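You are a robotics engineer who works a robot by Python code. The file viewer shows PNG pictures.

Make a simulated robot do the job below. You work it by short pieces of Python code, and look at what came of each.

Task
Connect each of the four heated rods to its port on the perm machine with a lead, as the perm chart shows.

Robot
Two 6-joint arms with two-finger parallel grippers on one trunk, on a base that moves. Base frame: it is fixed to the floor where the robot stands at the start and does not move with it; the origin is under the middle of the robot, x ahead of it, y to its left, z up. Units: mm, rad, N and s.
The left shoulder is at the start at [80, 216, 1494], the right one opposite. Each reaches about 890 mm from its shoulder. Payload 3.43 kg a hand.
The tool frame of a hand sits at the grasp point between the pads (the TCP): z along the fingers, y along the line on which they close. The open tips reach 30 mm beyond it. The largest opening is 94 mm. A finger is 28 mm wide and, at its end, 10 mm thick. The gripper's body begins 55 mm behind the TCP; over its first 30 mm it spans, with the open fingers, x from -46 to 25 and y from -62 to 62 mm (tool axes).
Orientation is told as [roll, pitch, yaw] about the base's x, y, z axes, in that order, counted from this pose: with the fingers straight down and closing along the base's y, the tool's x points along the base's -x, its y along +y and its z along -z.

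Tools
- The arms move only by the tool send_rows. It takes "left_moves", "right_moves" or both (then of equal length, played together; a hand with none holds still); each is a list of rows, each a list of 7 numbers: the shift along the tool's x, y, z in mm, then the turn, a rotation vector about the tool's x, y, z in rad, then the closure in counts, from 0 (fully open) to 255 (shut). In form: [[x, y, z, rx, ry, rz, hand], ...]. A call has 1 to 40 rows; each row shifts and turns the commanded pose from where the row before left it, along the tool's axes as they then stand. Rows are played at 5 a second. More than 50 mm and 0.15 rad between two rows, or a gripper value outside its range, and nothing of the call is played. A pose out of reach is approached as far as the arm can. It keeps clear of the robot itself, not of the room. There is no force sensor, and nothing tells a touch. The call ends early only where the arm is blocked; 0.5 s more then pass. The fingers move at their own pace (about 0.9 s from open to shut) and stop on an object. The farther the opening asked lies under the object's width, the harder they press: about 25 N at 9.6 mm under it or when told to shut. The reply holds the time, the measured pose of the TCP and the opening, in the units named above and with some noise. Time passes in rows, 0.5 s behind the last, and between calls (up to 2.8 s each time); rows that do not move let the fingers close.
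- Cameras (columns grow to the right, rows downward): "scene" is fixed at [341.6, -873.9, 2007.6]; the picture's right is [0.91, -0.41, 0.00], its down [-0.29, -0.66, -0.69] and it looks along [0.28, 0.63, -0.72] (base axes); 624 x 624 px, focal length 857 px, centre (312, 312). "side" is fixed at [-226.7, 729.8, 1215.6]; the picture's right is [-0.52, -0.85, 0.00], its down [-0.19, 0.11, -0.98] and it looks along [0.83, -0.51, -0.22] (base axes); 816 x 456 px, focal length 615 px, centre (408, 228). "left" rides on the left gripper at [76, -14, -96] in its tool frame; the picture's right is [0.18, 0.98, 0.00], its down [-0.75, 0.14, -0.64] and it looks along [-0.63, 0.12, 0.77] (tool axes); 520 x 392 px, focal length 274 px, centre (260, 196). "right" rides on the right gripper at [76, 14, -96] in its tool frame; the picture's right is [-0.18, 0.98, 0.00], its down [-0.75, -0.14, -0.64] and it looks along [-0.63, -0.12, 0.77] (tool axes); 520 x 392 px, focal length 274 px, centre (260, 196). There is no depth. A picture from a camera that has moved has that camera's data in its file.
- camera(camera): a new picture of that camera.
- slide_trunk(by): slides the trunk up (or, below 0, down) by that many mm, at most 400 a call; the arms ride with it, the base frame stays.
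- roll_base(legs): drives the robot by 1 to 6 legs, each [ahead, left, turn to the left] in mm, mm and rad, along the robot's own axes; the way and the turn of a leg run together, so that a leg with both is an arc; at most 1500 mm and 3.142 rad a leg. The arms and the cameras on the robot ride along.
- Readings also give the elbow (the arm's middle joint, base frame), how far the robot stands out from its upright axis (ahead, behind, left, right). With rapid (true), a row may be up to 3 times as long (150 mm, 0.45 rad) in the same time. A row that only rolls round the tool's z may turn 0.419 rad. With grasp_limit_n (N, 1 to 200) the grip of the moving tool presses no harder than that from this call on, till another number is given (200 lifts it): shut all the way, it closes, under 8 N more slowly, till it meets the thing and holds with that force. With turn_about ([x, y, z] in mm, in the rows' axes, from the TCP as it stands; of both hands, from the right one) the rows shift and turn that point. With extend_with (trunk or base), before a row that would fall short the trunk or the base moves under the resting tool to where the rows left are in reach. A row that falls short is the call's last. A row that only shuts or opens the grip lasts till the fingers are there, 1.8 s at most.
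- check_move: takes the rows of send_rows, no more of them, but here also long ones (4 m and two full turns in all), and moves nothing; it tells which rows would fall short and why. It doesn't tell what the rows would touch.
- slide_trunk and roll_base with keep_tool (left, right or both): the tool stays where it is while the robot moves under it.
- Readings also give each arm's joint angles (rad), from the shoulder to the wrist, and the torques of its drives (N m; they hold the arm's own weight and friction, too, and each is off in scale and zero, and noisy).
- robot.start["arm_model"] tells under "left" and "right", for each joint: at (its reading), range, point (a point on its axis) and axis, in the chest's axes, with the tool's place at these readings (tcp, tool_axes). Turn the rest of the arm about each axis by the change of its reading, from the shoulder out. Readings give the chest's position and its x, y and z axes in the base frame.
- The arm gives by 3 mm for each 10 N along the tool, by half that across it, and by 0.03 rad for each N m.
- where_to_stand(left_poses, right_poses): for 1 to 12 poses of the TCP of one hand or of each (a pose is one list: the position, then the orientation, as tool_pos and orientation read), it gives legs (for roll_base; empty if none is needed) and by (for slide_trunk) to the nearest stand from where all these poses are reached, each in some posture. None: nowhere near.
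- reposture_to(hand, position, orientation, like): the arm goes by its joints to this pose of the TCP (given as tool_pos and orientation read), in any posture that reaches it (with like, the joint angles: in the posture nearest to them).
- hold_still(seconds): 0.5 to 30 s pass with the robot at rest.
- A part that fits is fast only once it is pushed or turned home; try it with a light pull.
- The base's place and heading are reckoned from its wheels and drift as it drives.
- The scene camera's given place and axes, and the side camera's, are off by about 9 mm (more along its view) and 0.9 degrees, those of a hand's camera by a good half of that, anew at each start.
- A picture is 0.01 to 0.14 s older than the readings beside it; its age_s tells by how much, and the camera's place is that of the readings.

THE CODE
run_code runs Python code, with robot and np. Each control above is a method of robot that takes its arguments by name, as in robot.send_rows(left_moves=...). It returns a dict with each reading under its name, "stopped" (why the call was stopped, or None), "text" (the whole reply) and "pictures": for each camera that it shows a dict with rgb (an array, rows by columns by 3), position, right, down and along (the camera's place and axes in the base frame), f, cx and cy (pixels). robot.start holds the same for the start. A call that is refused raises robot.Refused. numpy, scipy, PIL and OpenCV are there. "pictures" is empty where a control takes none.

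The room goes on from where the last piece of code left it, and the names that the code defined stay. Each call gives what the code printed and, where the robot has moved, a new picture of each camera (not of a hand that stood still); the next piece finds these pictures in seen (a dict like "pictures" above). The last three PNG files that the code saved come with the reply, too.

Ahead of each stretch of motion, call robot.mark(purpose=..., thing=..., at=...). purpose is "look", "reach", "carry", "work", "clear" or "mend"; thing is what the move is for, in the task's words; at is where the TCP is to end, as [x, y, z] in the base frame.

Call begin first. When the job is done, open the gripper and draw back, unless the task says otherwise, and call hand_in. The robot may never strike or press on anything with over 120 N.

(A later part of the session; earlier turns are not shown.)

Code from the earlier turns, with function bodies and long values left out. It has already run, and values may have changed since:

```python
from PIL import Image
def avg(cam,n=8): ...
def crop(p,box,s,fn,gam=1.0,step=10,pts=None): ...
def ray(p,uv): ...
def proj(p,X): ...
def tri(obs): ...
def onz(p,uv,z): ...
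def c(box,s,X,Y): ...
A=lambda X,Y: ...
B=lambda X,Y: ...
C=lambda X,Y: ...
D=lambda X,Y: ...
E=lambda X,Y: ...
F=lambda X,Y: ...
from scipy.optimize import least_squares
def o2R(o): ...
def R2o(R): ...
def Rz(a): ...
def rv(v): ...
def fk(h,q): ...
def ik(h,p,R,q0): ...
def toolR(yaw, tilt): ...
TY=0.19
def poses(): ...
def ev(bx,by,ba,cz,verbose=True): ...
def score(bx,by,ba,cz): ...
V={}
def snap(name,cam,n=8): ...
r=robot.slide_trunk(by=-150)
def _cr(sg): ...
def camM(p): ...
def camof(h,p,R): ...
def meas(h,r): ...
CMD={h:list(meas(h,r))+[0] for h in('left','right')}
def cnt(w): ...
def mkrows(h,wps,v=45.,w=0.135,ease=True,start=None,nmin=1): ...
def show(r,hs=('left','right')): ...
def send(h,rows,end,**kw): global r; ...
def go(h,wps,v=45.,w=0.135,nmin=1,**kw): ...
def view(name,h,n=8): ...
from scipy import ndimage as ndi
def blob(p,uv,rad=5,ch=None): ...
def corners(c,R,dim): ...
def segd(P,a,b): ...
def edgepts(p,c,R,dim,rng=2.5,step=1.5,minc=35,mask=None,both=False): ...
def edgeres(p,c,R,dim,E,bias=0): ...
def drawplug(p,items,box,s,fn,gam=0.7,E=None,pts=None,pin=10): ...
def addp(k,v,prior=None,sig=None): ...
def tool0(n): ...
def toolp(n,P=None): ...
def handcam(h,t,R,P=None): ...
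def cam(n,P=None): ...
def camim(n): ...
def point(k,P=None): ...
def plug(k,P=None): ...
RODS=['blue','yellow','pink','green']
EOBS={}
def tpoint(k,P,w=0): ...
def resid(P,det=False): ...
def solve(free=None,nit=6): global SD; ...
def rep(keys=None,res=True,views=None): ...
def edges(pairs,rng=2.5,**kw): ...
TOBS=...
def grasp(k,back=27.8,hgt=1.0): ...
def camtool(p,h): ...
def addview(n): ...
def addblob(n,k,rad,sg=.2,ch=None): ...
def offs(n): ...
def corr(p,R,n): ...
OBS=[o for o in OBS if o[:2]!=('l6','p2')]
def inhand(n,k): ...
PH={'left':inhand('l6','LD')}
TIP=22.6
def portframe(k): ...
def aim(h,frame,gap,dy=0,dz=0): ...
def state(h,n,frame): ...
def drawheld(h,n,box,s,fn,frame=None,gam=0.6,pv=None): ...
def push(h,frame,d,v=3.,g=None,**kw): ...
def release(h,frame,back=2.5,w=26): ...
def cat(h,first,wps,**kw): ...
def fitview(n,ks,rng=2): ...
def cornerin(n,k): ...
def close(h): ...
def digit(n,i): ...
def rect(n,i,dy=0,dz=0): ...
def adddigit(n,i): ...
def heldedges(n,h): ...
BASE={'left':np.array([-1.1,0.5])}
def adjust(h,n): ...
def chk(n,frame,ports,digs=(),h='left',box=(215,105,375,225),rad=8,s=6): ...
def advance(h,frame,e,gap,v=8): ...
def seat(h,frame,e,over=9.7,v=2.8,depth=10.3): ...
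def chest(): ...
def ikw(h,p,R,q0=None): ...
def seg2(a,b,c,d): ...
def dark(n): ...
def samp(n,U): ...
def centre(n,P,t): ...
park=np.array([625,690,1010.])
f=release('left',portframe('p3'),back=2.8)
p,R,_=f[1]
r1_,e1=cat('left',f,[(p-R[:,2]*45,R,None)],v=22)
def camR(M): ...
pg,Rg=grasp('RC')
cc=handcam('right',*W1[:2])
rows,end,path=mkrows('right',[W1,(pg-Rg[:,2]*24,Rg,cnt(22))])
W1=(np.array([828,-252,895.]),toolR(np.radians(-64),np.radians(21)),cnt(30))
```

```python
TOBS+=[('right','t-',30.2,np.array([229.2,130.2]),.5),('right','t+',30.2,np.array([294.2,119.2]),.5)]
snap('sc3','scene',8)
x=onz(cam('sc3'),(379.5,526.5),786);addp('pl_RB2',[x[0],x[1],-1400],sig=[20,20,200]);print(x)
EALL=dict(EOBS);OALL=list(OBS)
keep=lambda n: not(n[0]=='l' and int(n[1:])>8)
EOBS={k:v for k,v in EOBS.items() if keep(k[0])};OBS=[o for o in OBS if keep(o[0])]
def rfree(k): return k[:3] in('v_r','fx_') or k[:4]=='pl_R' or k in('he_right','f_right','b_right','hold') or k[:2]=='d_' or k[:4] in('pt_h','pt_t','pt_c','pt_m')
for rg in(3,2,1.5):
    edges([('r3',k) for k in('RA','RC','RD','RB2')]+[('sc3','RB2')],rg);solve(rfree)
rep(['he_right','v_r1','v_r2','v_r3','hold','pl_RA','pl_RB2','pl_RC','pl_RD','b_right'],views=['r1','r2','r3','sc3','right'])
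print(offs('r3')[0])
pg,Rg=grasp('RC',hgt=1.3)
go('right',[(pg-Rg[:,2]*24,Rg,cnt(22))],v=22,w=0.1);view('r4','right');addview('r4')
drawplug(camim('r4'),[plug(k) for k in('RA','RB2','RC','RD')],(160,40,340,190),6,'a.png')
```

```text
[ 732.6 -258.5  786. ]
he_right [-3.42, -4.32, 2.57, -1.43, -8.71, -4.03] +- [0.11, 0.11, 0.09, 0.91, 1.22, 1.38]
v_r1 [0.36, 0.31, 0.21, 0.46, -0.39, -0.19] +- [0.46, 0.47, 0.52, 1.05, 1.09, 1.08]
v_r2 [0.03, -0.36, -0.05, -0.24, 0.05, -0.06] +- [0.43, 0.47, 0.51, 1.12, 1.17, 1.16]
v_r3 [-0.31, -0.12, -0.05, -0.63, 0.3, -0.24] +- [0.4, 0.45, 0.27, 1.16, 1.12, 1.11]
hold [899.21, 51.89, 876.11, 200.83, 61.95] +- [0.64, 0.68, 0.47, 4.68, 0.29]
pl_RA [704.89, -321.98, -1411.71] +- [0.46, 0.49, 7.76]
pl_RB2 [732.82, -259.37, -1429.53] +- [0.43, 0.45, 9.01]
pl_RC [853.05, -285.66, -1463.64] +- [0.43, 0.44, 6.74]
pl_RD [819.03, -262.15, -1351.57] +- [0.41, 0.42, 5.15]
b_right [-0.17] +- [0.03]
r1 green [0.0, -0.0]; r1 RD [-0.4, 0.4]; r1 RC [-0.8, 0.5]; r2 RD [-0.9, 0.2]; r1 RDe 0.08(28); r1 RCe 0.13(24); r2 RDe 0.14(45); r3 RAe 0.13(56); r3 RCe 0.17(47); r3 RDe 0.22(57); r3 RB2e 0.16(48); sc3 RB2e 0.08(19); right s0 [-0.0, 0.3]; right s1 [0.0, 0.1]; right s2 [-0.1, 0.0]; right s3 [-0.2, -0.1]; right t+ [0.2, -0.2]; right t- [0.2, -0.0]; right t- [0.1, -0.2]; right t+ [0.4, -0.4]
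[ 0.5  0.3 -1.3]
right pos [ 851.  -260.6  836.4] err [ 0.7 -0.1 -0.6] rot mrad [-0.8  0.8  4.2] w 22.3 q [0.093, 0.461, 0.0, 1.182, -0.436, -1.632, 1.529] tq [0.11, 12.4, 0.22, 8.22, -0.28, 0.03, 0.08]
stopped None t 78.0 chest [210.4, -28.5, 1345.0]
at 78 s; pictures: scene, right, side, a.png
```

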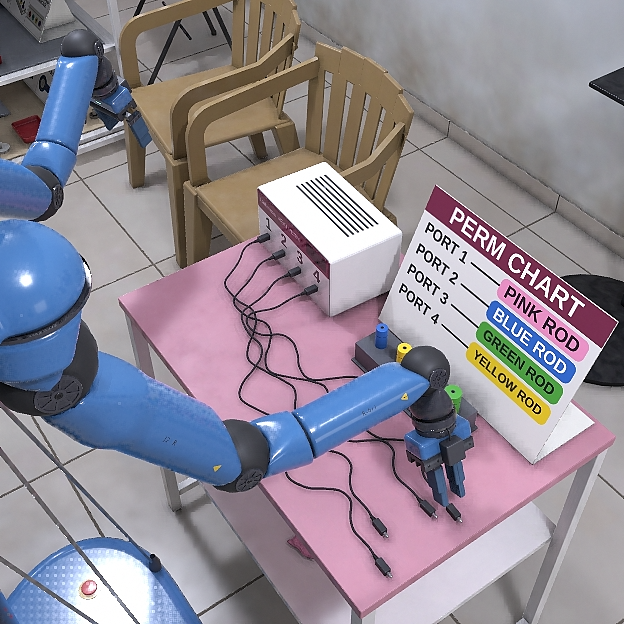

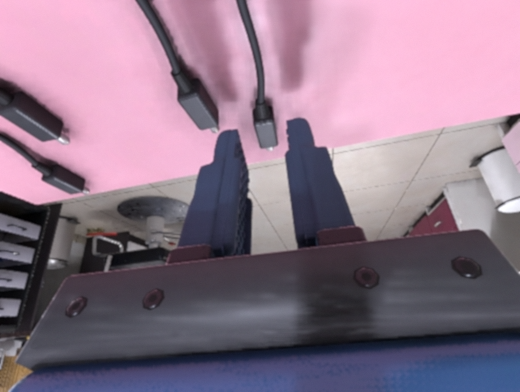

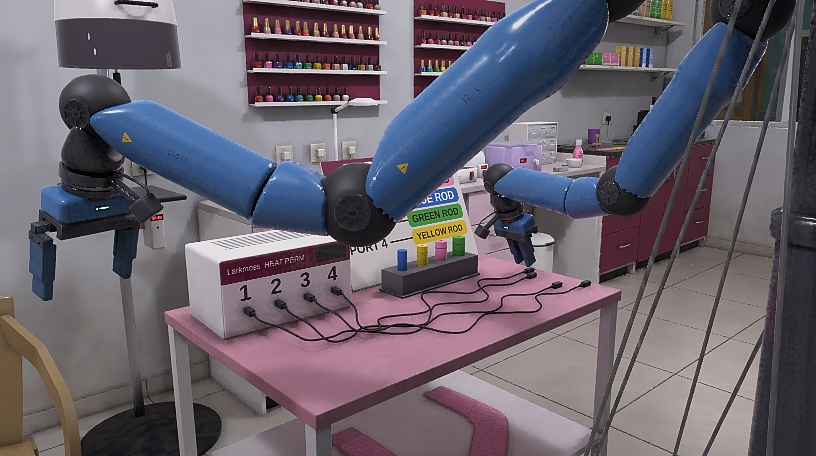

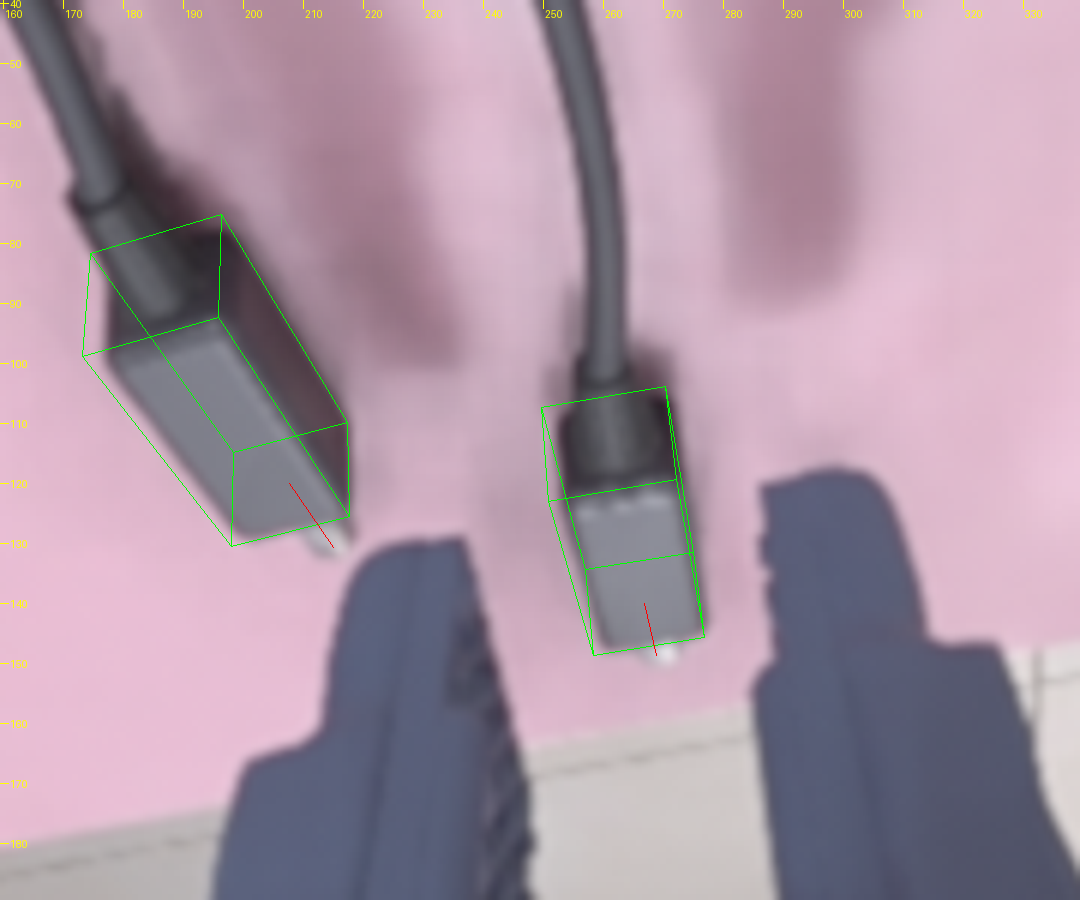

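```python
for rg in(3.5,2,1.5):
    edges([('r4',k) for k in('RA','RC','RD','RB2')],rg);solve(rfree)
rep(['he_right','v_r3','v_r4','pl_RC','pl_RD','b_right'],views=['r3','r4'])
cornerin('r4','RC')
pg,Rg=grasp('RC',hgt=1.3);o=0.6*offs('r4')[0]
go('right',[(pg-o,Rg,None)],v=12);view('r5','right');addview('r5')
fitview('r5',['RC','RD','RB2','RA'],3);cornerin('r5','RC')
drawplug(camim('r5'),[plug(k) for k in('RC','RD')],(160,70,320,200),7,'b.png',E=EOBS[('r5','RC')])
```

```text
he_right [-3.38, -4.29, 2.6, -1.09, -9.32, -3.85] +- [0.11, 0.11, 0.09, 0.84, 1.07, 1.33]
v_r3 [-0.06, -0.19, -0.07, -0.67, 0.01, 0.08] +- [0.34, 0.37, 0.25, 1.13, 1.05, 0.97]
v_r4 [-0.45, 0.34, -0.04, -0.23, 0.36, -0.26] +- [0.33, 0.37, 0.2, 1.03, 0.95, 1.0]
pl_RC [853.35, -285.89, -1463.22] +- [0.34, 0.38, 4.32]
pl_RD [819.3, -262.36, -1355.18] +- [0.33, 0.35, 4.03]
b_right [-0.16] +- [0.03]
r3 RAe 0.13(56); r3 RCe 0.17(47); r3 RDe 0.22(57); r3 RB2e 0.17(48); r4 RAe 0.14(50); r4 RCe 0.18(51); r4 RDe 0.22(68); r4 RB2e 0.26(57)
corner in plug frame [-26.1  -0.   17.3] offs [ 0.2  0.6 -0.1]
right pos [ 853.2 -270.3  814.4] err [ 1.6  0.8 -1. ] rot mrad [-1.   2.6  2.9] w 22.3 q [0.113, 0.468, 0.0, 1.103, -0.435, -1.56, 1.539] tq [0.71, 12.21, 0.65, 8.49, -0.43, -0.06, 0.03]
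stopped None t 79.1 chest [210.6, -28.5, 1345.0]
v_r5 [-0.91, 0.59, 0.26, -0.32, -0.21, 0.08] +- [0.04, 0.13, 0.1, 0.92, 0.71, 0.81]
pl_RC [853.35, -285.94, -1464.25] +- [0.03, 0.14, 3.08]
pl_RD [819.31, -262.38, -1355.45] +- [0.03, 0.08, 3.02]
pl_RB2 [733.08, -259.45, -1427.18] +- [0.04, 0.07, 5.66]
pl_RA [705.18, -322.23, -1414.26] +- [0.04, 0.09, 6.17]
r5 RCe 0.22(55); r5 RDe 0.19(56); r5 RB2e 0.14(29); r5 RAe 0.20(59)
corner in plug frame [-15.5   0.3  -3.9] offs [0.5 0.7 0.3]
at 79 s; pictures: scene, right, side, b.png
```

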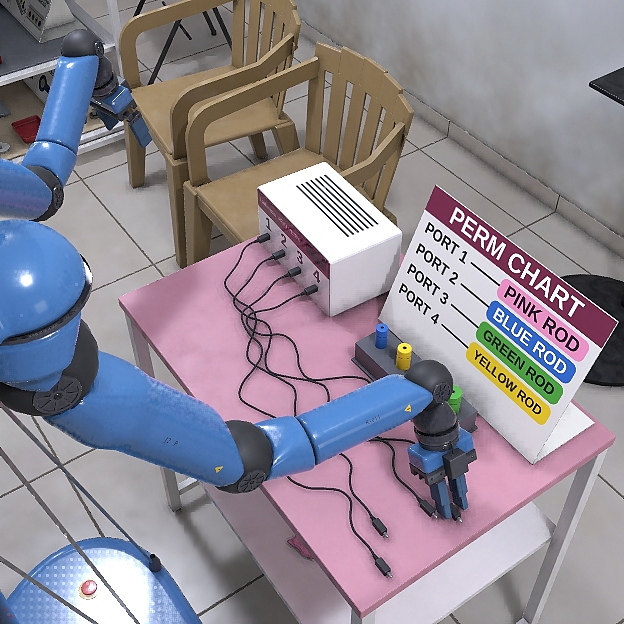

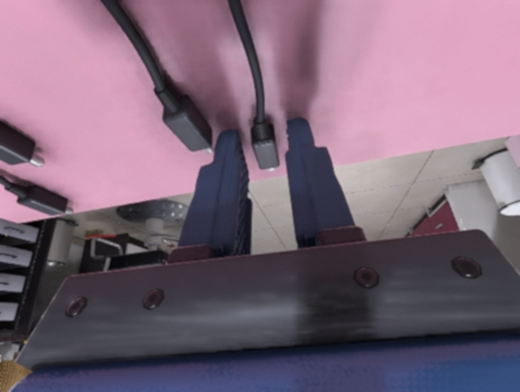

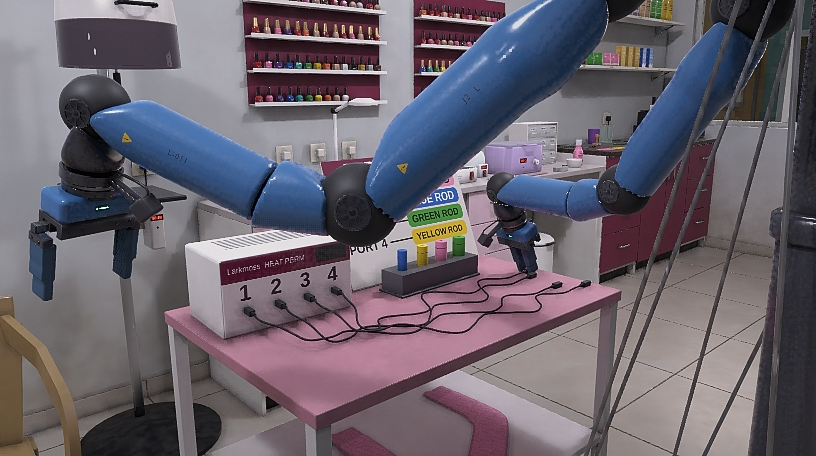

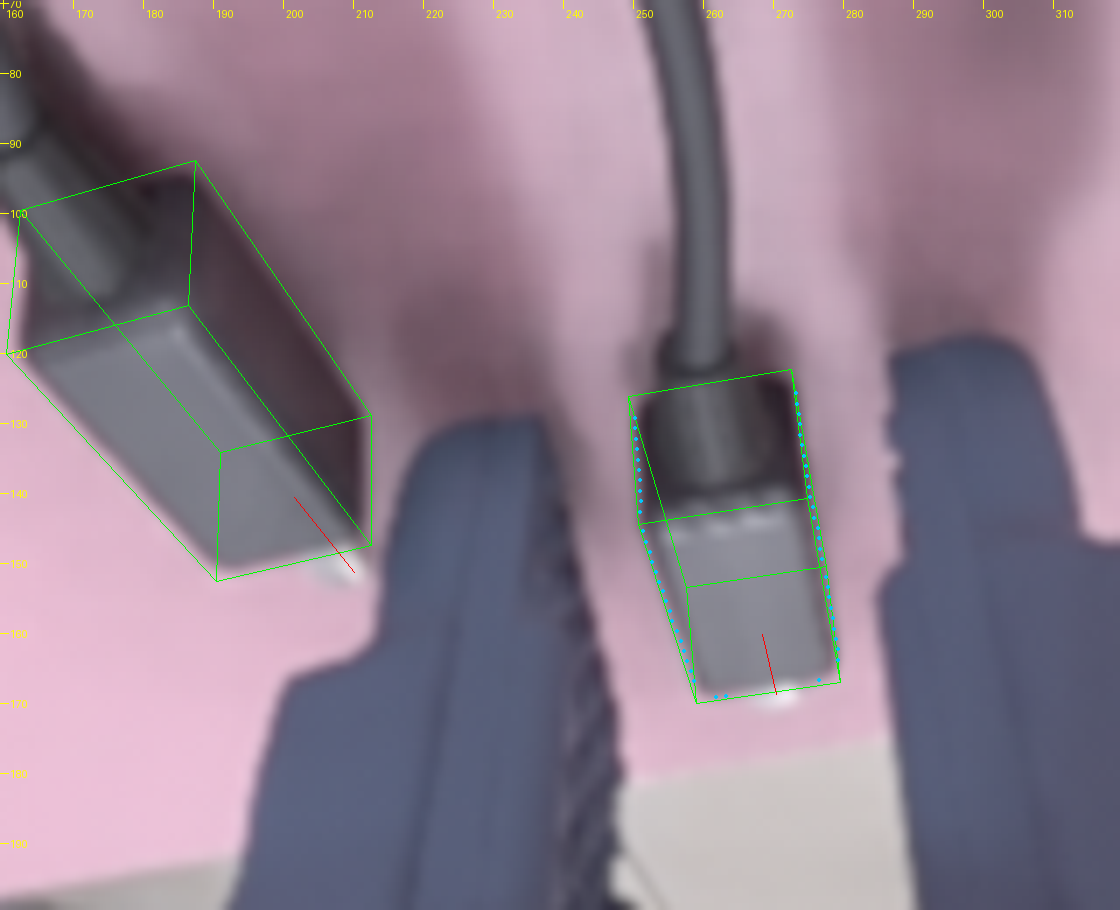

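```python
close('right');view('r6','right');addview('r6')
PH['right']=inhand('r5','RC');print(PH['right'][0])
drawheld('right','r6',(215,100,315,200),9,'b.png',None,0.45)
def rodframe(k,ry):
    hd=TY-np.pi/2-np.radians(ry);return point(k),Rz(hd)@rv([0,np.pi/2,0])
def tippose(h,X,R):
    ct,Rt=PH[h];return np.array(X,float)-R@(ct+Rt[:,0]*TIP),R,None
fb=rodframe('blue',10);pa,Ra=aim('right',fb,22);print(pa,np.round(Ra,2).tolist())
p0,R0_,_=CMD['right']
wpA=[(p0+[-2,0,30],R0_,None),tippose('right',(838,-235,895),toolR(np.radians(-85),np.radians(-8))),tippose('right',(855,-75,935),toolR(np.radians(-88),np.radians(-50)))]
wpB=[tippose('right',(885,30,922),toolR(np.radians(-89),np.radians(-63))),(pa,Ra,None)]
for w_ in wpA[1:]+wpB:
    cc=handcam('right',*w_[:2]);print([proj(cc,point(k)).round().tolist() for k in RODS],proj(cc,point('h_tfl')).round(),np.round(ikw('right',*w_[:2])[0],2).tolist(),ikw('right',*w_[:2])[3][3])
rows,end,path=mkrows('right',wpA+wpB,v=35,w=0.12);print(len(rows),robot.check_move(right_moves=rows)['text'])
```

```text
right pos [ 852.8 -271.9  816.3] err [ 1.2 -0.8  0.9] rot mrad [-1.   2.6  2.9] w 11.4 q [0.115, 0.468, 0.0, 1.103, -0.436, -1.559, 1.538] tq [-0.29, 12.24, -0.1, 8.32, -0.24, -0.1, 0.13]
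stopped None t 80.1 chest [210.5, -28.5, 1345.0]
[-1.7  0.  33. ]
[900.   22.6 936.2] [[-0.01, 1.0, -0.01], [0.42, 0.02, 0.91], [0.91, 0.0, -0.42]]
[[744.0, -2908.0], [556.0, -894.0], [505.0, -341.0], [481.0, -83.0]] [  260. -1421.] [0.23, 0.5, 0.0, 1.5, 0.15, -2.01, 1.5] [ 534.6 -234.2 1044.2]
[[316.0, 40.0], [339.0, 102.0], [365.0, 171.0], [395.0, 248.0]] [271.  58.] [0.24, 0.54, 0.0, 1.33, 0.91, -1.82, 1.75] [ 547.  -235.5 1053.1]
[[295.0, 169.0], [323.0, 244.0], [359.0, 342.0], [409.0, 475.0]] [252. 175.] [0.11, 0.62, 0.0, 1.01, 1.1, -1.54, 1.65] [ 570.5 -205.9 1072.6]
[[276.0, 185.0], [306.0, 275.0], [349.0, 403.0], [414.0, 596.0]] [233. 190.] [0.08, 0.71, 0.0, 0.74, 1.14, -1.44, 1.51] [ 593.3 -196.6 1095.5]
17 right hand would fall short: row 7 (row 7: joint 5 at its end (1 is at the shoulder); short by 10.0 mm and 0.052 rad; another posture of the arm reaches the last pose; with extend_with the robot looks for a place from which the rows are in reach)
at 80 s; pictures: scene, right, side, b.png
```

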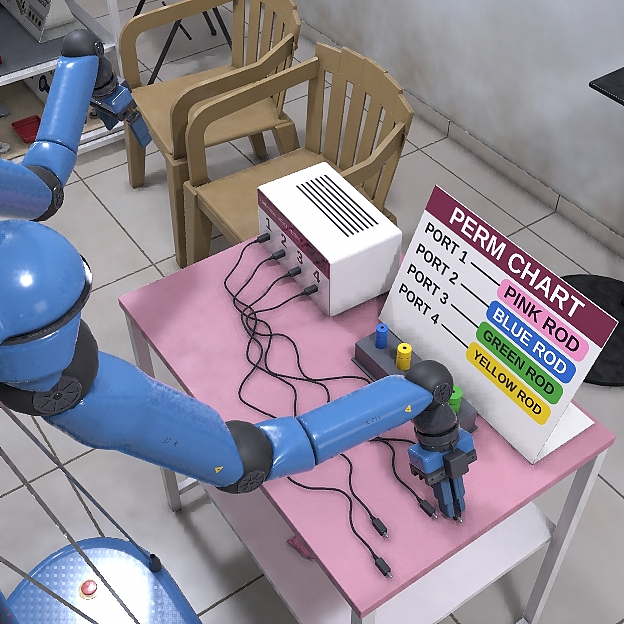

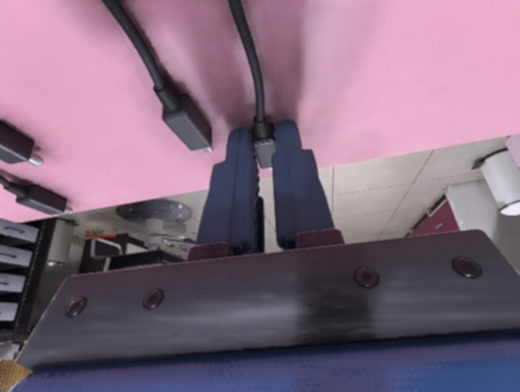

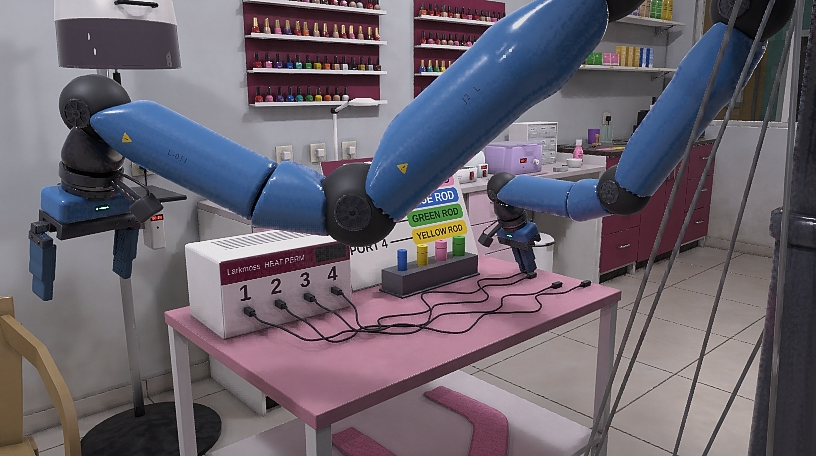

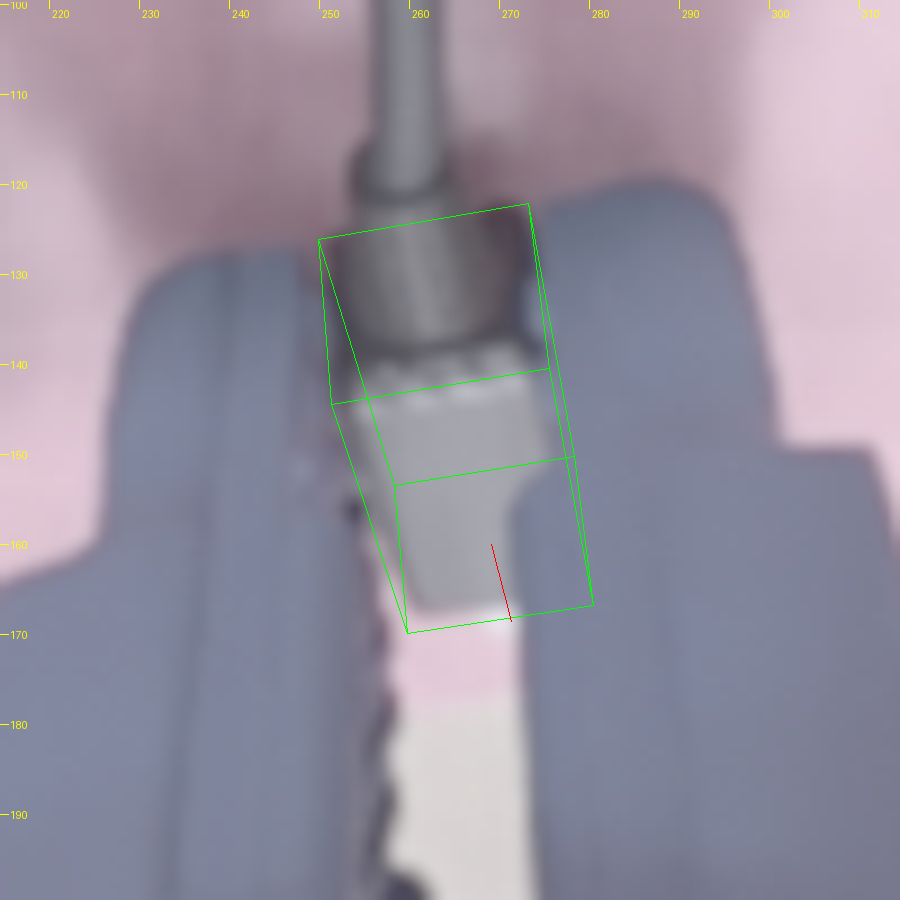

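```python
RCOLS=((262,267),(267,271))
BASE['right']=heldedges('r5','right');print(BASE['right'].tolist(),heldedges('r6','right').tolist())
def lean(R,deg): return rv(np.radians(-deg)*np.array([-np.sin(TY),np.cos(TY),0]))@R
wpA=[(p0+[-2,0,30],R0_,None),tippose('right',(842,-235,885),lean(toolR(np.radians(-85),np.radians(-10)),20)),tippose('right',(855,-80,930),lean(toolR(np.radians(-88),np.radians(-52)),6))]
def pathq(h,path):
    q=r[h+'_joint angles'];out=[]
    for p,R in path:
        q,e,m,P=ikw(h,p,R,q);out.append('%.2f/%.2f%s'%(q[3],q[5],'' if e<1 else '!'))
    print(' '.join(out))
rows,end,path=mkrows('right',wpA,v=35,w=0.12);pathq('right',path);print(len(rows),robot.check_move(right_moves=rows)['text'])
cc=handcam('right',*wpA[-1][:2]);print([proj(cc,point(k)).round().tolist() for k in RODS])
```

```text
[-0.6, 0.4] [-1.35, -0.55]
1.17/-1.61 1.30/-1.67 1.43/-1.71 1.54/-1.74 1.62/-1.75 1.69/-1.76 1.74/-1.75 1.76/-1.74 1.73/-1.78 1.69/-1.81 1.64/-1.83 1.58/-1.83 1.51/-1.81 1.42/-1.79 1.38/-1.77
15 every row is in reach
[[308.0, 45.0], [331.0, 104.0], [357.0, 171.0], [386.0, 246.0]]
at 80 s; pictures: scene, side
```

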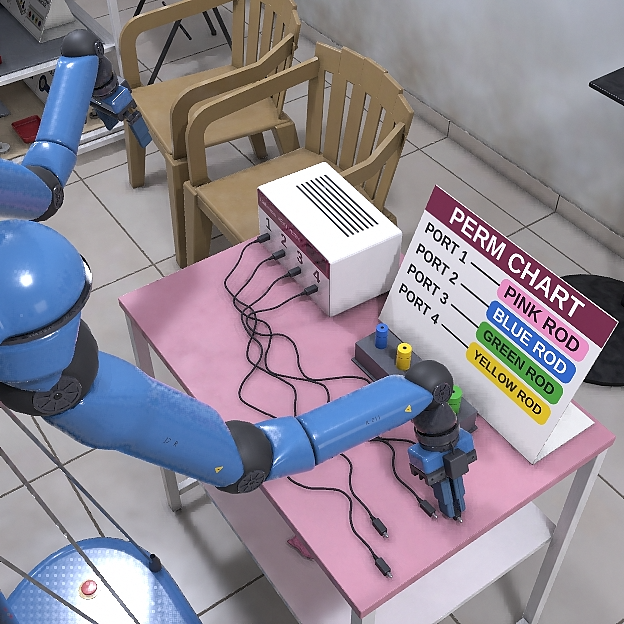

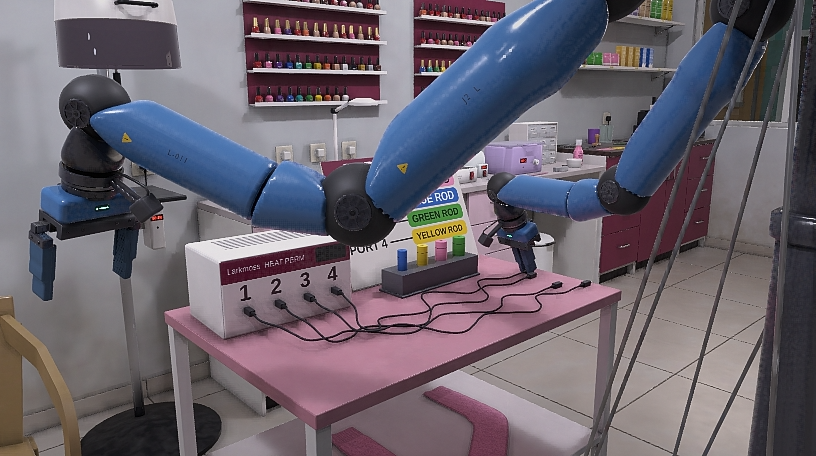

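```python
robot.mark(purpose="carry",thing="right plug of port 2's lead to the blue rod",at=aim('right',fb,-10)[0].round(0).tolist())
send('right',rows,end);view('r7','right');addview('r7')
print(heldedges('r7','right').tolist())
crop(V['r7'],(180,0,440,240),5,'a.png',0.7,pts=[proj(cam('r7'),point(k))-0.5 for k in RODS+['h_tfl']])
```

```text
right pos [ 852.8 -100.7  974.1] err [1.6 0.1 1. ] rot mrad [0.2 0.4 3.3] w 11.4 q [0.269, 0.489, 0.0, 1.372, 0.955, -1.773, 1.655] tq [0.17, 11.88, -0.16, 9.06, 1.41, 0.08, 0.01]
stopped None t 83.7 chest [210.6, -28.6, 1345.0]
[-1.55, -1.35]
at 84 s; pictures: scene, right, side, a.png
```

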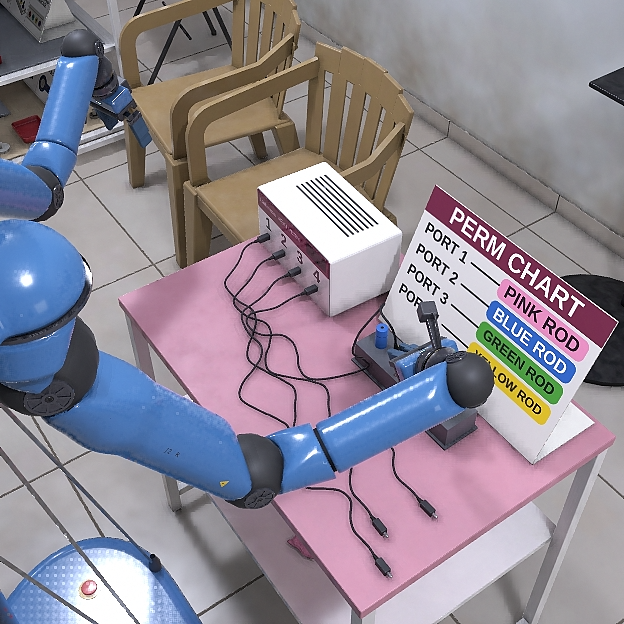

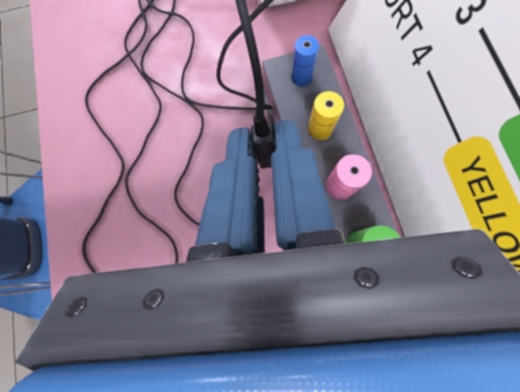

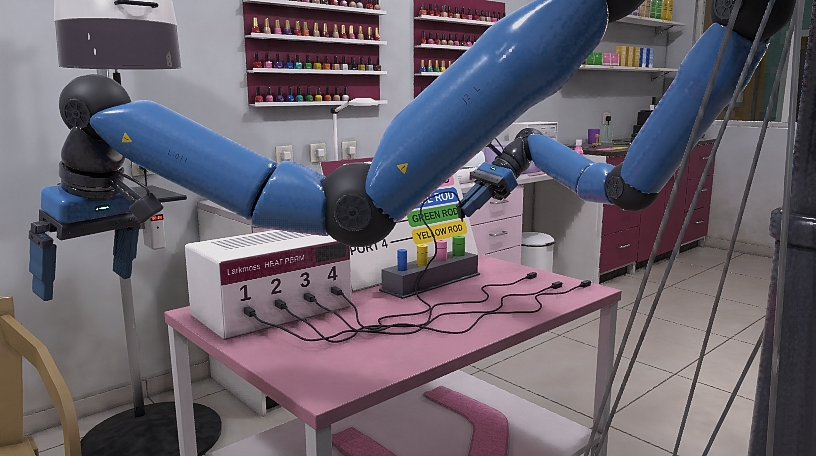

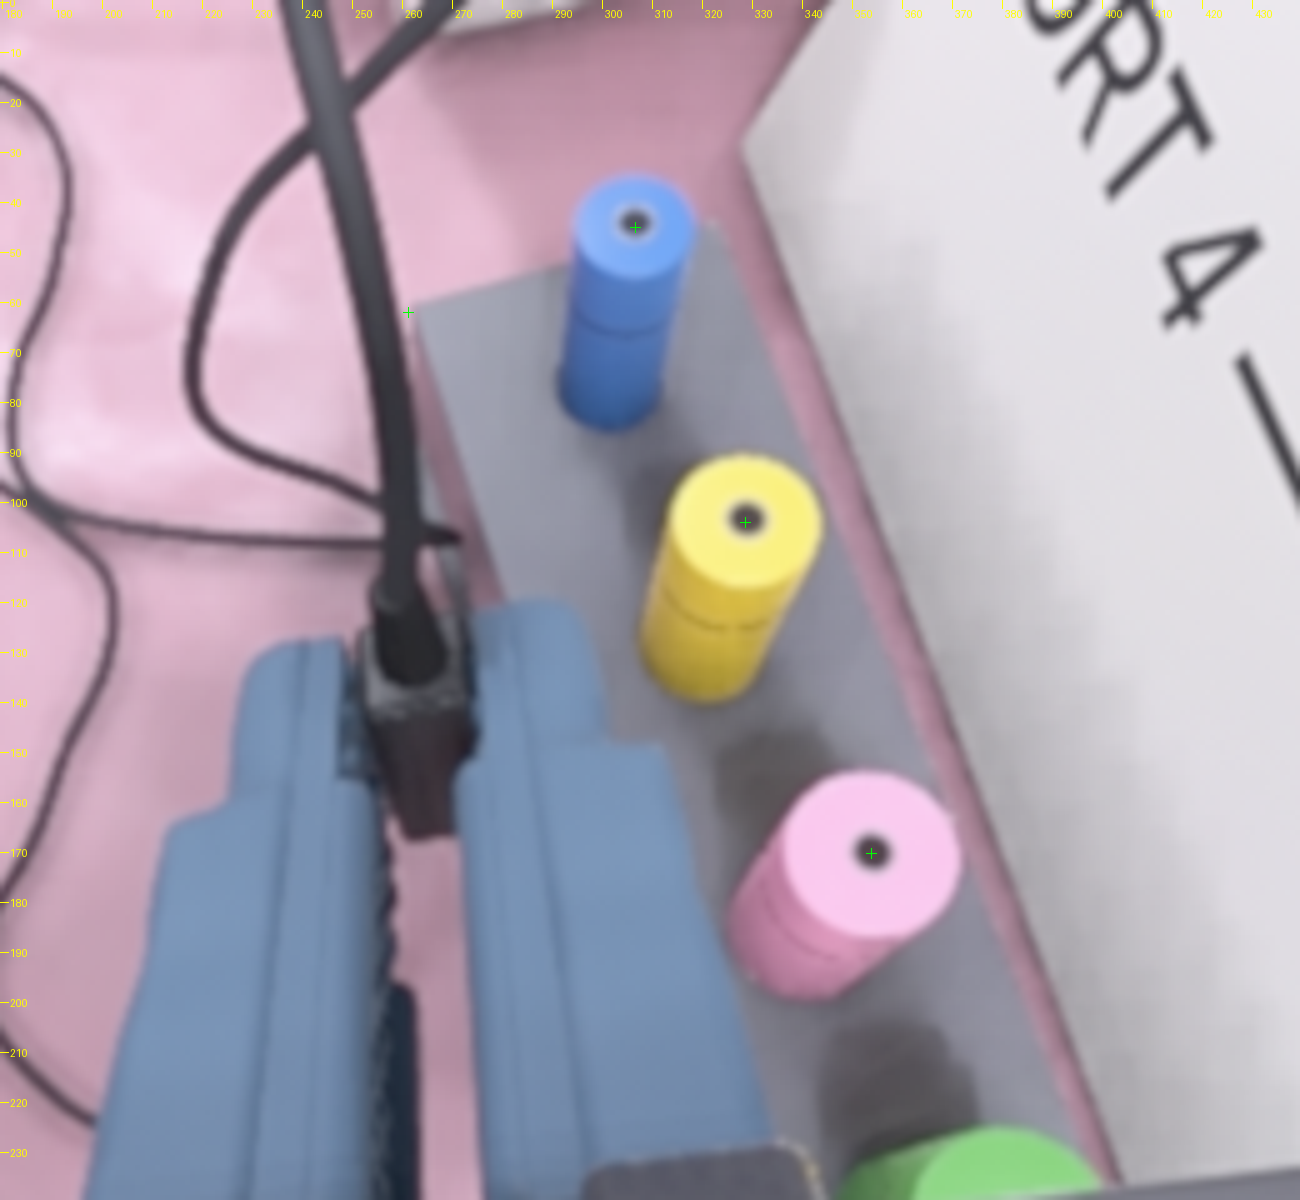

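```python
for k,rad in(('blue',4.5),('yellow',5),('pink',6)): addblob('r7',k,rad,.15)
solve(rfree);rep(['he_right','v_r7','hold']+['d_'+k for k in RODS],views=['r7','r1'])
fb=rodframe('blue',10);pa,Ra=aim('right',fb,22)
w_=tippose('right',(862,-12,922),Ra);cc=handcam('right',*w_[:2]);print([proj(cc,point(k)).round().tolist() for k in RODS])
```

```text
r7 blue pred [307.1  45.5] seen [307.1  44.6]
r7 yellow pred [329.1 104.4] seen [329.5 103.8]
r7 pink pred [354.3 170.7] seen [354.6 170.5]
he_right [-3.34, -4.28, 2.62, -1.19, -10.09, -3.55] +- [0.11, 0.11, 0.09, 0.77, 0.96, 1.24]
v_r7 [0.07, -0.15, -0.33, -0.32, 0.02, -0.04] +- [0.37, 0.4, 0.49, 1.15, 1.18, 1.14]
hold [899.55, 51.82, 876.23, 201.2, 62.08] +- [0.57, 0.64, 0.44, 4.22, 0.27]
d_blue [0.04, 0.03, -0.01] +- [0.43, 0.44, 0.27]
d_yellow [-0.02, 0.02, -0.05] +- [0.3, 0.32, 0.27]
d_pink [-0.09, -0.15, 0.04] +- [0.33, 0.34, 0.28]
d_green [0.07, 0.09, 0.01] +- [0.44, 0.44, 0.28]
r1 green [0.0, -0.0]; r1 RD [-0.5, 0.4]; r1 RC [-0.9, 0.5]; r7 blue [0.0, 0.0]; r7 yellow [-0.0, 0.0]; r7 pink [0.0, -0.0]; r1 RDe 0.09(28); r1 RCe 0.13(24)
[[317.0, 124.0], [346.0, 187.0], [384.0, 269.0], [437.0, 381.0]]
at 84 s; pictures: none, as the robot has not moved
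```

```python
go('right',[w_],v=25,w=0.1);view('r8','right');addview('r8')
print(heldedges('r8','right').tolist())
for k,rad in(('blue',6),('yellow',6.5)): addblob('r8',k,rad,.15)
solve(rfree);rep(['he_right','v_r7','v_r8','hold']+['d_'+k for k in RODS],views=['r7','r8']);print(offs('r8')[0])
crop(V['r8'],(160,0,440,240),5,'a.png',0.7,pts=[proj(cam('r8'),point(k))-0.5 for k in RODS+['h_tfl']])
```

```text
right pos [864.6 -41.7 959.4] err [ 2.1 -0.5 -0.7] rot mrad [ 0.1  0.4 -0.8] w 11.4 q [0.194, 0.536, 0.0, 1.133, 1.136, -1.628, 1.653] tq [0.49, 12.37, 0.86, 8.72, 1.44, 0.02, 0.14]
stopped None t 84.8 chest [210.7, -28.5, 1345.0]
[-1.45, -1.0]
r8 blue pred [314.3 123.4] seen [314.7 123. ]
r8 yellow pred [343.2 186.4] seen [343.5 186.2]
he_right [-3.34, -4.27, 2.63, -1.14, -10.15, -3.42] +- [0.11, 0.1, 0.08, 0.76, 0.95, 1.22]
v_r7 [0.1, -0.18, -0.23, -0.16, 0.01, -0.24] +- [0.34, 0.37, 0.47, 1.14, 1.18, 1.11]
v_r8 [-0.16, -0.03, -0.22, -0.2, 0.06, 0.24] +- [0.34, 0.37, 0.48, 1.17, 1.19, 1.14]
hold [899.63, 51.88, 876.25, 200.76, 62.11] +- [0.54, 0.62, 0.43, 4.19, 0.27]
d_blue [0.07, 0.07, -0.03] +- [0.43, 0.44, 0.27]
d_yellow [-0.06, -0.03, -0.03] +- [0.29, 0.32, 0.27]
d_pink [-0.09, -0.15, 0.04] +- [0.33, 0.34, 0.28]
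d_green [0.08, 0.11, 0.01] +- [0.44, 0.44, 0.28]
r7 blue [0.1, -0.0]; r7 yellow [-0.1, 0.0]; r7 pink [0.0, -0.0]; r8 blue [-0.0, 0.1]; r8 yellow [0.0, -0.0]
[ 1.9 -0.3 -0.3]
at 85 s; pictures: scene, right, side, a.png
```

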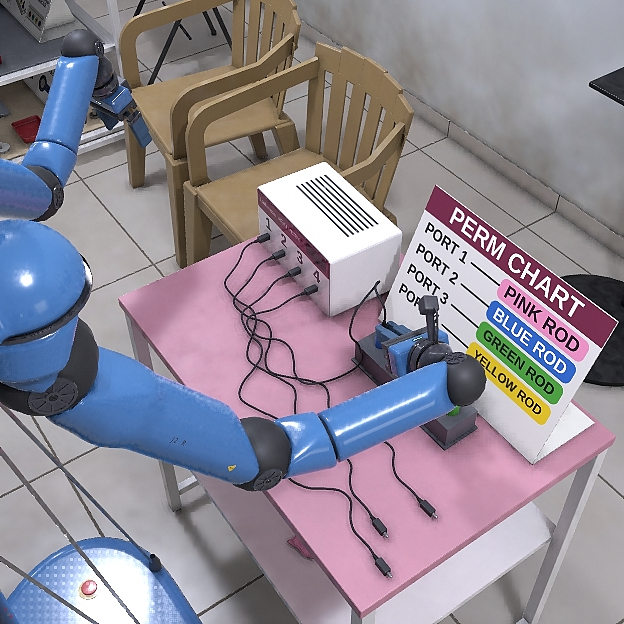

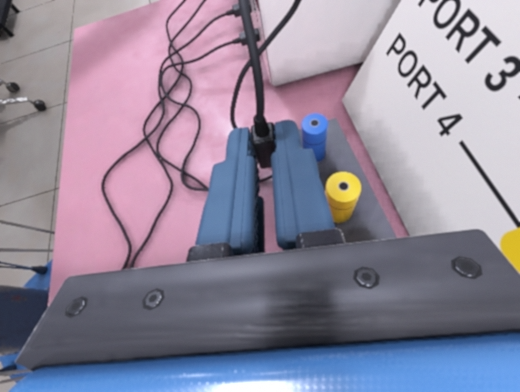

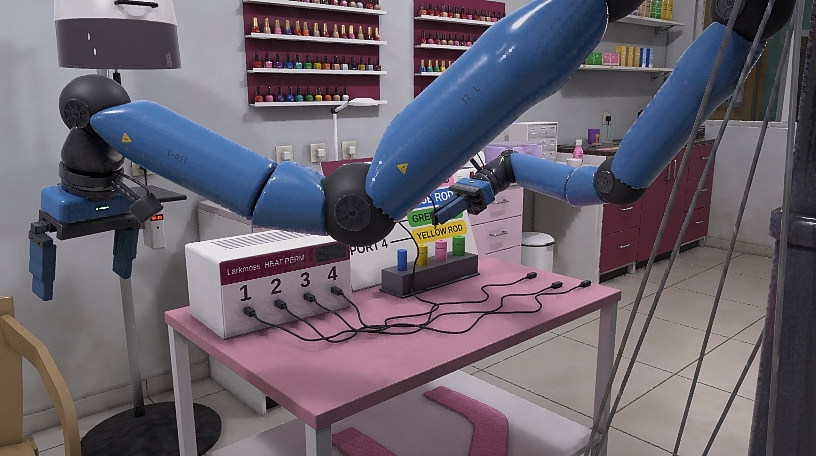

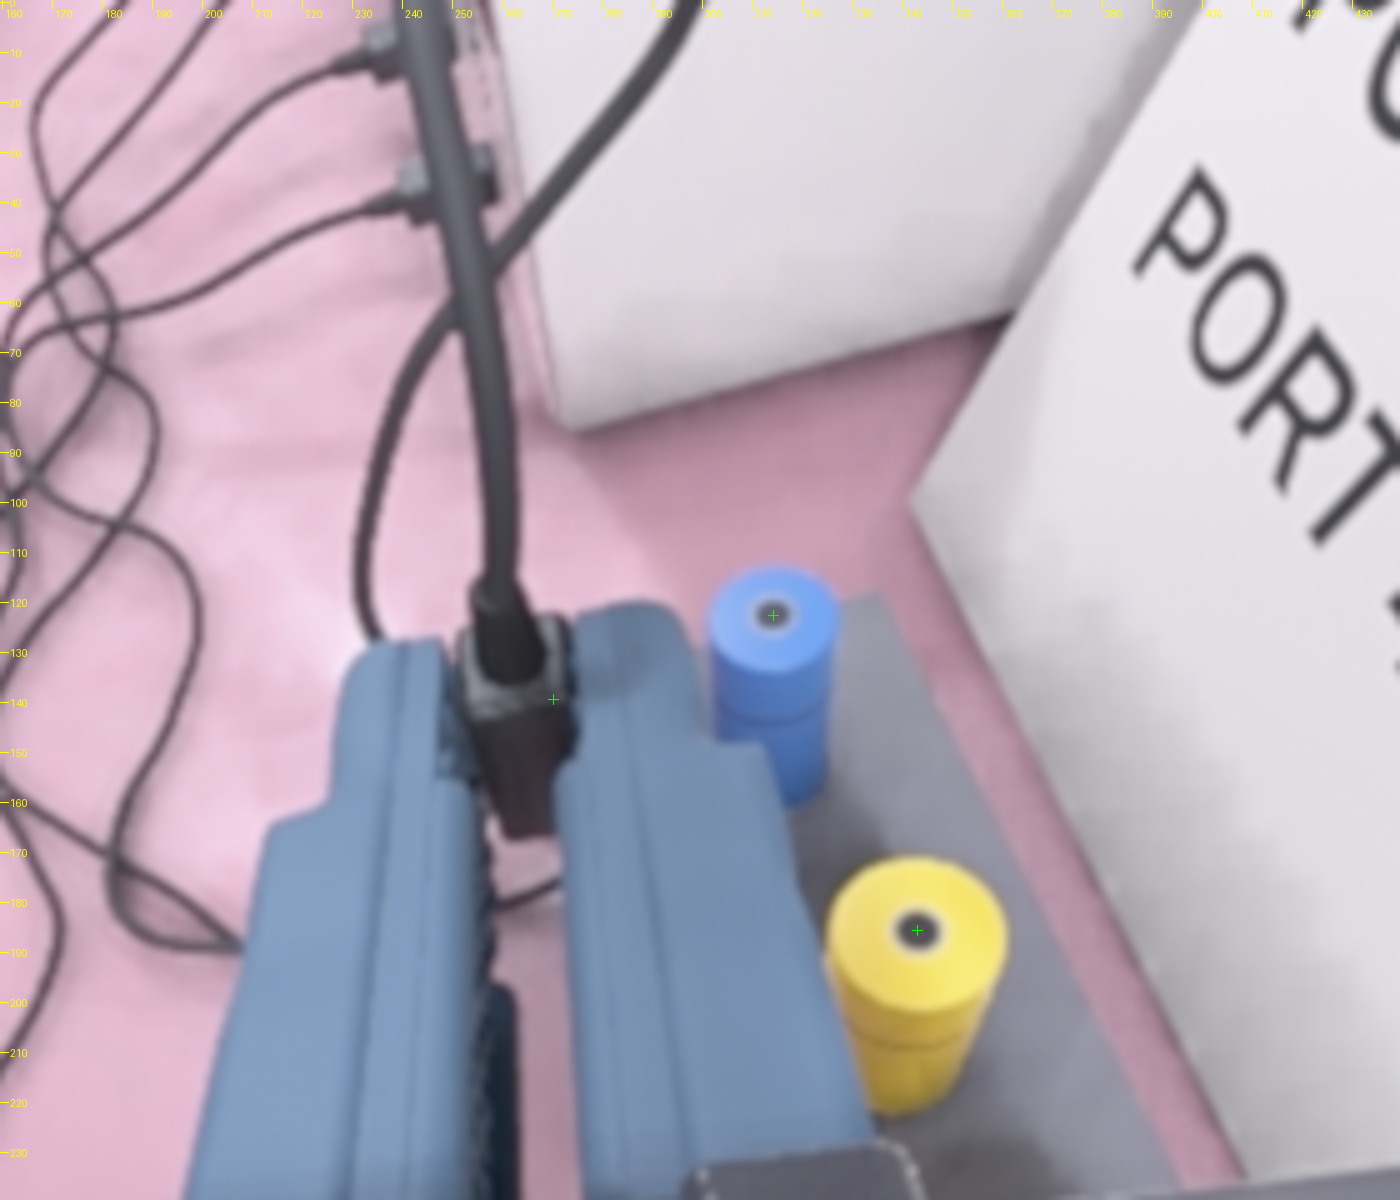

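```python
cbl,e1=tri([(cam('r7'),(327.8,29.5)),(cam('r8'),(341.2,100)),(cam('sc0'),(378.3,319))])
ctl,e2=tri([(cam('sc0'),(436.5,185.5)),(cam('sd0'),(321,162.5))]);ctr,e3=tri([(cam('sc0'),(619,322)),(cam('sd0'),(451,150.5))])
print(cbl,e1,ctl,e2,ctr,e3)
ca=(ctr-ctl);ca[2]=0;ca/=np.linalg.norm(ca);cb=ctl-cbl;cb-=ca*(cb@ca);cb/=np.linalg.norm(cb)
def gmask(U,h='right'):
    u,v=U[...,0],U[...,1]
    return (v<276-(u-66)*0.115-4)&(u>3)&(u<517)&(v>3)&~((u>195)&(u<345)&(v>112))
def crect(n,X,d=(0,0),half=17,st=.5):
    a,b=np.meshgrid(np.arange(-half,half,st),np.arange(-half,half,st))
    U=proj(cam(n),X+(a+d[0])[...,None]*ca+(b+d[1])[...,None]*cb)
    if 'gr' not in V[n]: V[n]['gr']=np.asarray(V[n]['rgb'],float).max(2)
    g=ndi.map_coordinates(V[n]['gr'],[U[...,1]-.5,U[...,0]-.5],order=1,mode='nearest')
    return g,(gmask(U) if V[n]['cam']=='right' else np.ones(g.shape,bool))
ims=[]
for n in('sc0','r7','r8'):
    g,m=crect(n,cbl+ca*210+cb*150,half=215,st=1);ims.append((g*m)[::-1][65:365])
Image.fromarray(np.vstack(ims).astype(np.uint8)).resize((860,1800)).save('a.png')
```

```text
[949.2 151.3 784.6] [np.float64(0.26115528896549967), np.float64(0.8977590606363379), np.float64(0.7274364707974026)] [1061.3  168.  1062.2] [np.float64(0.23021952295233467), np.float64(0.2302195229520473)] [1134.1 -245.1 1063.1] [np.float64(1.5150665822376552), np.float64(1.5150665822372962)]
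at 85 s; pictures: a.png
```

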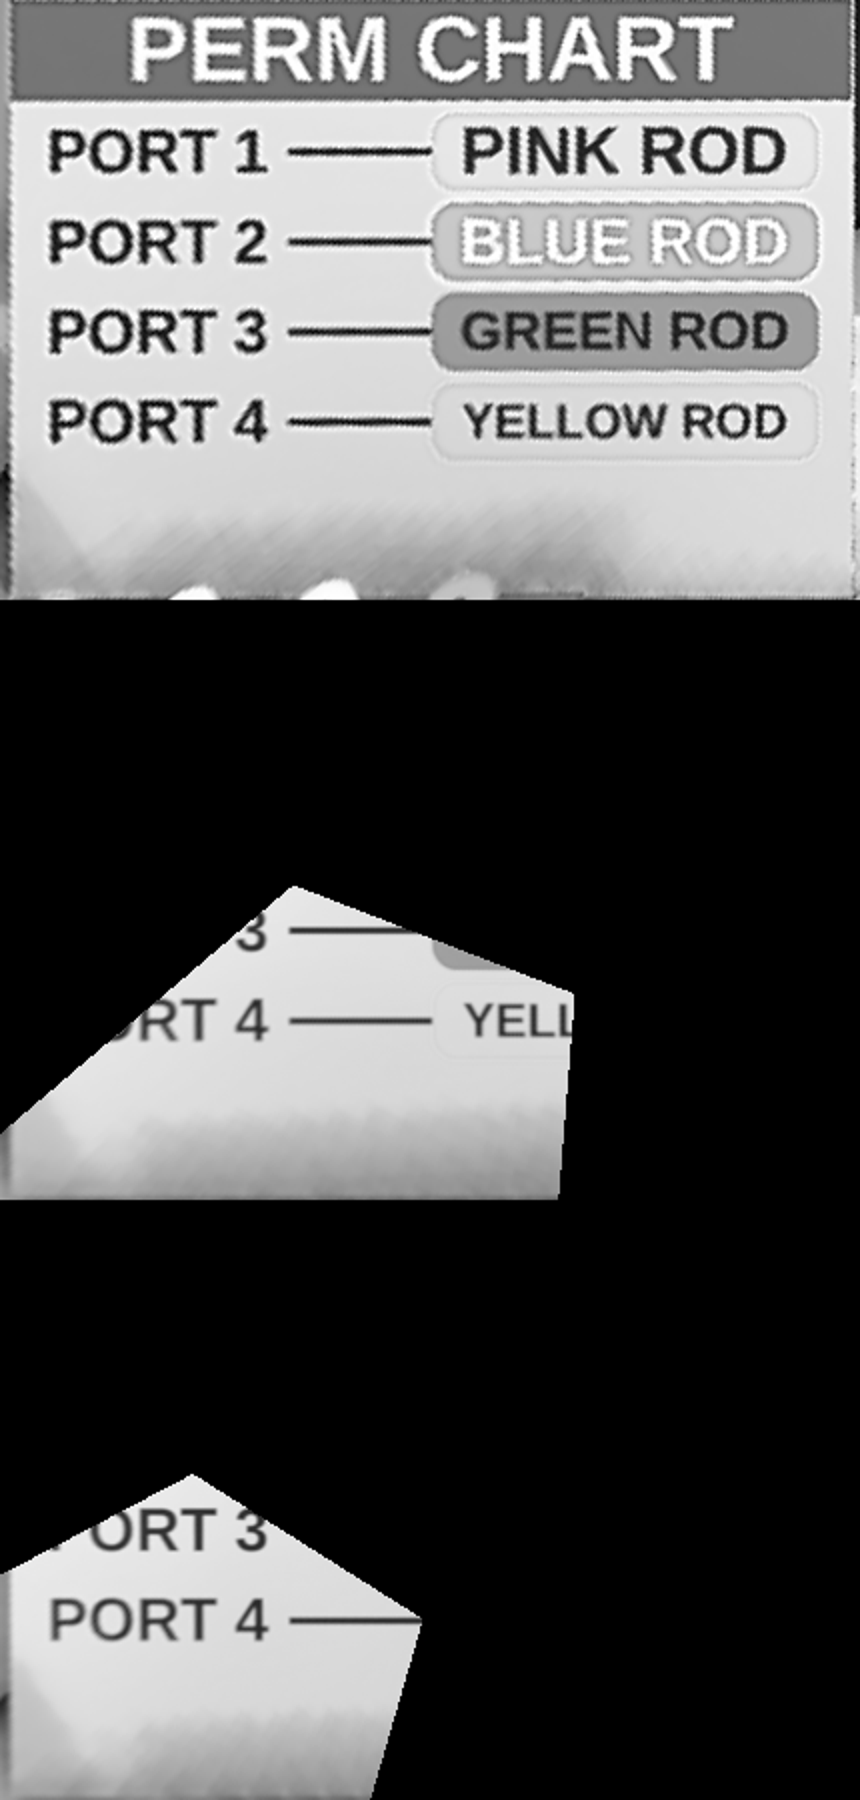

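```python
LMK={}
for i,(a_,b_) in enumerate([(33,89),(62,89),(90,89),(121,89),(245,89),(280,89),(312,89),(352,89),(378,89),(33,134),(62,134),(90,134),(121,134)]):
    X=cbl+ca*a_+cb*b_;k='k%d'%i;addp('pt_'+k,X,sig=2.5)
    g,m=crect('sc0',X,half=15);LMK[k]=(X,g);OBS.append(('sc0',k,proj(cam('sc0'),X),.3))
def nrm(g,m,s):
    g=ndi.gaussian_filter(g,s)[m];return (g-g.mean())/g.std()
def addchart(n,skip=()):
    out=[]
    for k,(X,T) in LMK.items():
        if k in skip: continue
        if (X-cam(n)['position'])@cam(n)['along']<30: continue
        g,m=crect(n,X,half=15)
        if m.mean()<0.97: continue
        m=ndi.binary_erosion(m,iterations=4);Tn=nrm(T,m,2)
        f=lambda d:nrm(crect(n,X,d,half=15)[0],m,2.5)-Tn
        s=least_squares(f,[0.,0.],jac=lambda d:np.array([(f(d+e*.1)-f(d-e*.1))/.2 for e in np.eye(2)]).T)
        rms=np.sqrt(np.mean(s.fun**2));out.append('%s %s %.2f'%(k,np.round(s.x,1).tolist(),rms))
        if rms<0.45: OBS.append((n,k,proj(cam(n),X+ca*s.x[0]+cb*s.x[1]),.25))
    print(n,'; '.join(out))
addchart('r7');addchart('r8')
def rfree(k): return k[:3] in('v_r','fx_') or k[:4]=='pl_R' or k in('he_right','f_right','b_right','hold') or k[:2]=='d_' or k[:4] in('pt_h','pt_t','pt_c','pt_m','pt_k')
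solve(rfree);rep(['he_right','v_r7','v_r8','hold']+['d_'+k for k in RODS],views=['r7','r8'])
PH['right']=inhand('r5','RC');print(PH['right'][0],heldedges('r5','right').tolist(),heldedges('r6','right').tolist(),heldedges('r8','right').tolist())
drawheld('right','r8',(235,105,295,185),12,'b.png',None,0.5)
```

```text
r7 k2 [0.1, 0.7] 0.15; k3 [0.2, 0.7] 0.12; k4 [0.5, 0.5] 0.15
r8 k0 [0.0, 0.9] 0.16; k1 [0.1, 0.9] 0.14; k2 [0.2, 0.9] 0.13; k3 [0.3, 0.9] 0.11; k11 [0.1, 1.0] 0.11
he_right [-3.34, -4.24, 2.63, -0.8, -10.3, -3.23] +- [0.1, 0.1, 0.08, 0.73, 0.93, 1.18]
v_r7 [0.07, -0.13, -0.36, -0.28, 0.16, -0.09] +- [0.32, 0.35, 0.43, 1.12, 1.11, 1.01]
v_r8 [-0.2, 0.09, -0.55, -0.39, 0.41, 0.44] +- [0.32, 0.34, 0.41, 1.15, 1.12, 1.03]
hold [899.4, 51.67, 876.32, 201.68, 62.07] +- [0.51, 0.59, 0.42, 4.15, 0.27]
d_blue [0.1, 0.03, -0.03] +- [0.43, 0.44, 0.27]
d_yellow [-0.08, -0.0, -0.02] +- [0.29, 0.31, 0.27]
d_pink [-0.13, -0.1, 0.05] +- [0.33, 0.34, 0.28]
d_green [0.11, 0.07, -0.0] +- [0.44, 0.44, 0.28]
r7 blue [0.1, 0.0]; r7 yellow [-0.1, 0.0]; r7 pink [0.0, -0.0]; r8 blue [-0.0, 0.0]; r8 yellow [0.0, -0.0]; r7 k2 [-0.0, 0.0]; r7 k3 [-0.0, 0.0]; r7 k4 [-0.0, -0.0]; r8 k0 [-0.0, 0.0]; r8 k1 [-0.0, 0.0]; r8 k2 [-0.0, 0.0]; r8 k3 [-0.0, -0.0]; r8 k11 [-0.0, 0.0]
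[-1.9  0.  33.1] [-0.6, 0.35] [-1.3, -0.6] [-1.55, -1.15]
at 85 s; pictures: b.png
```

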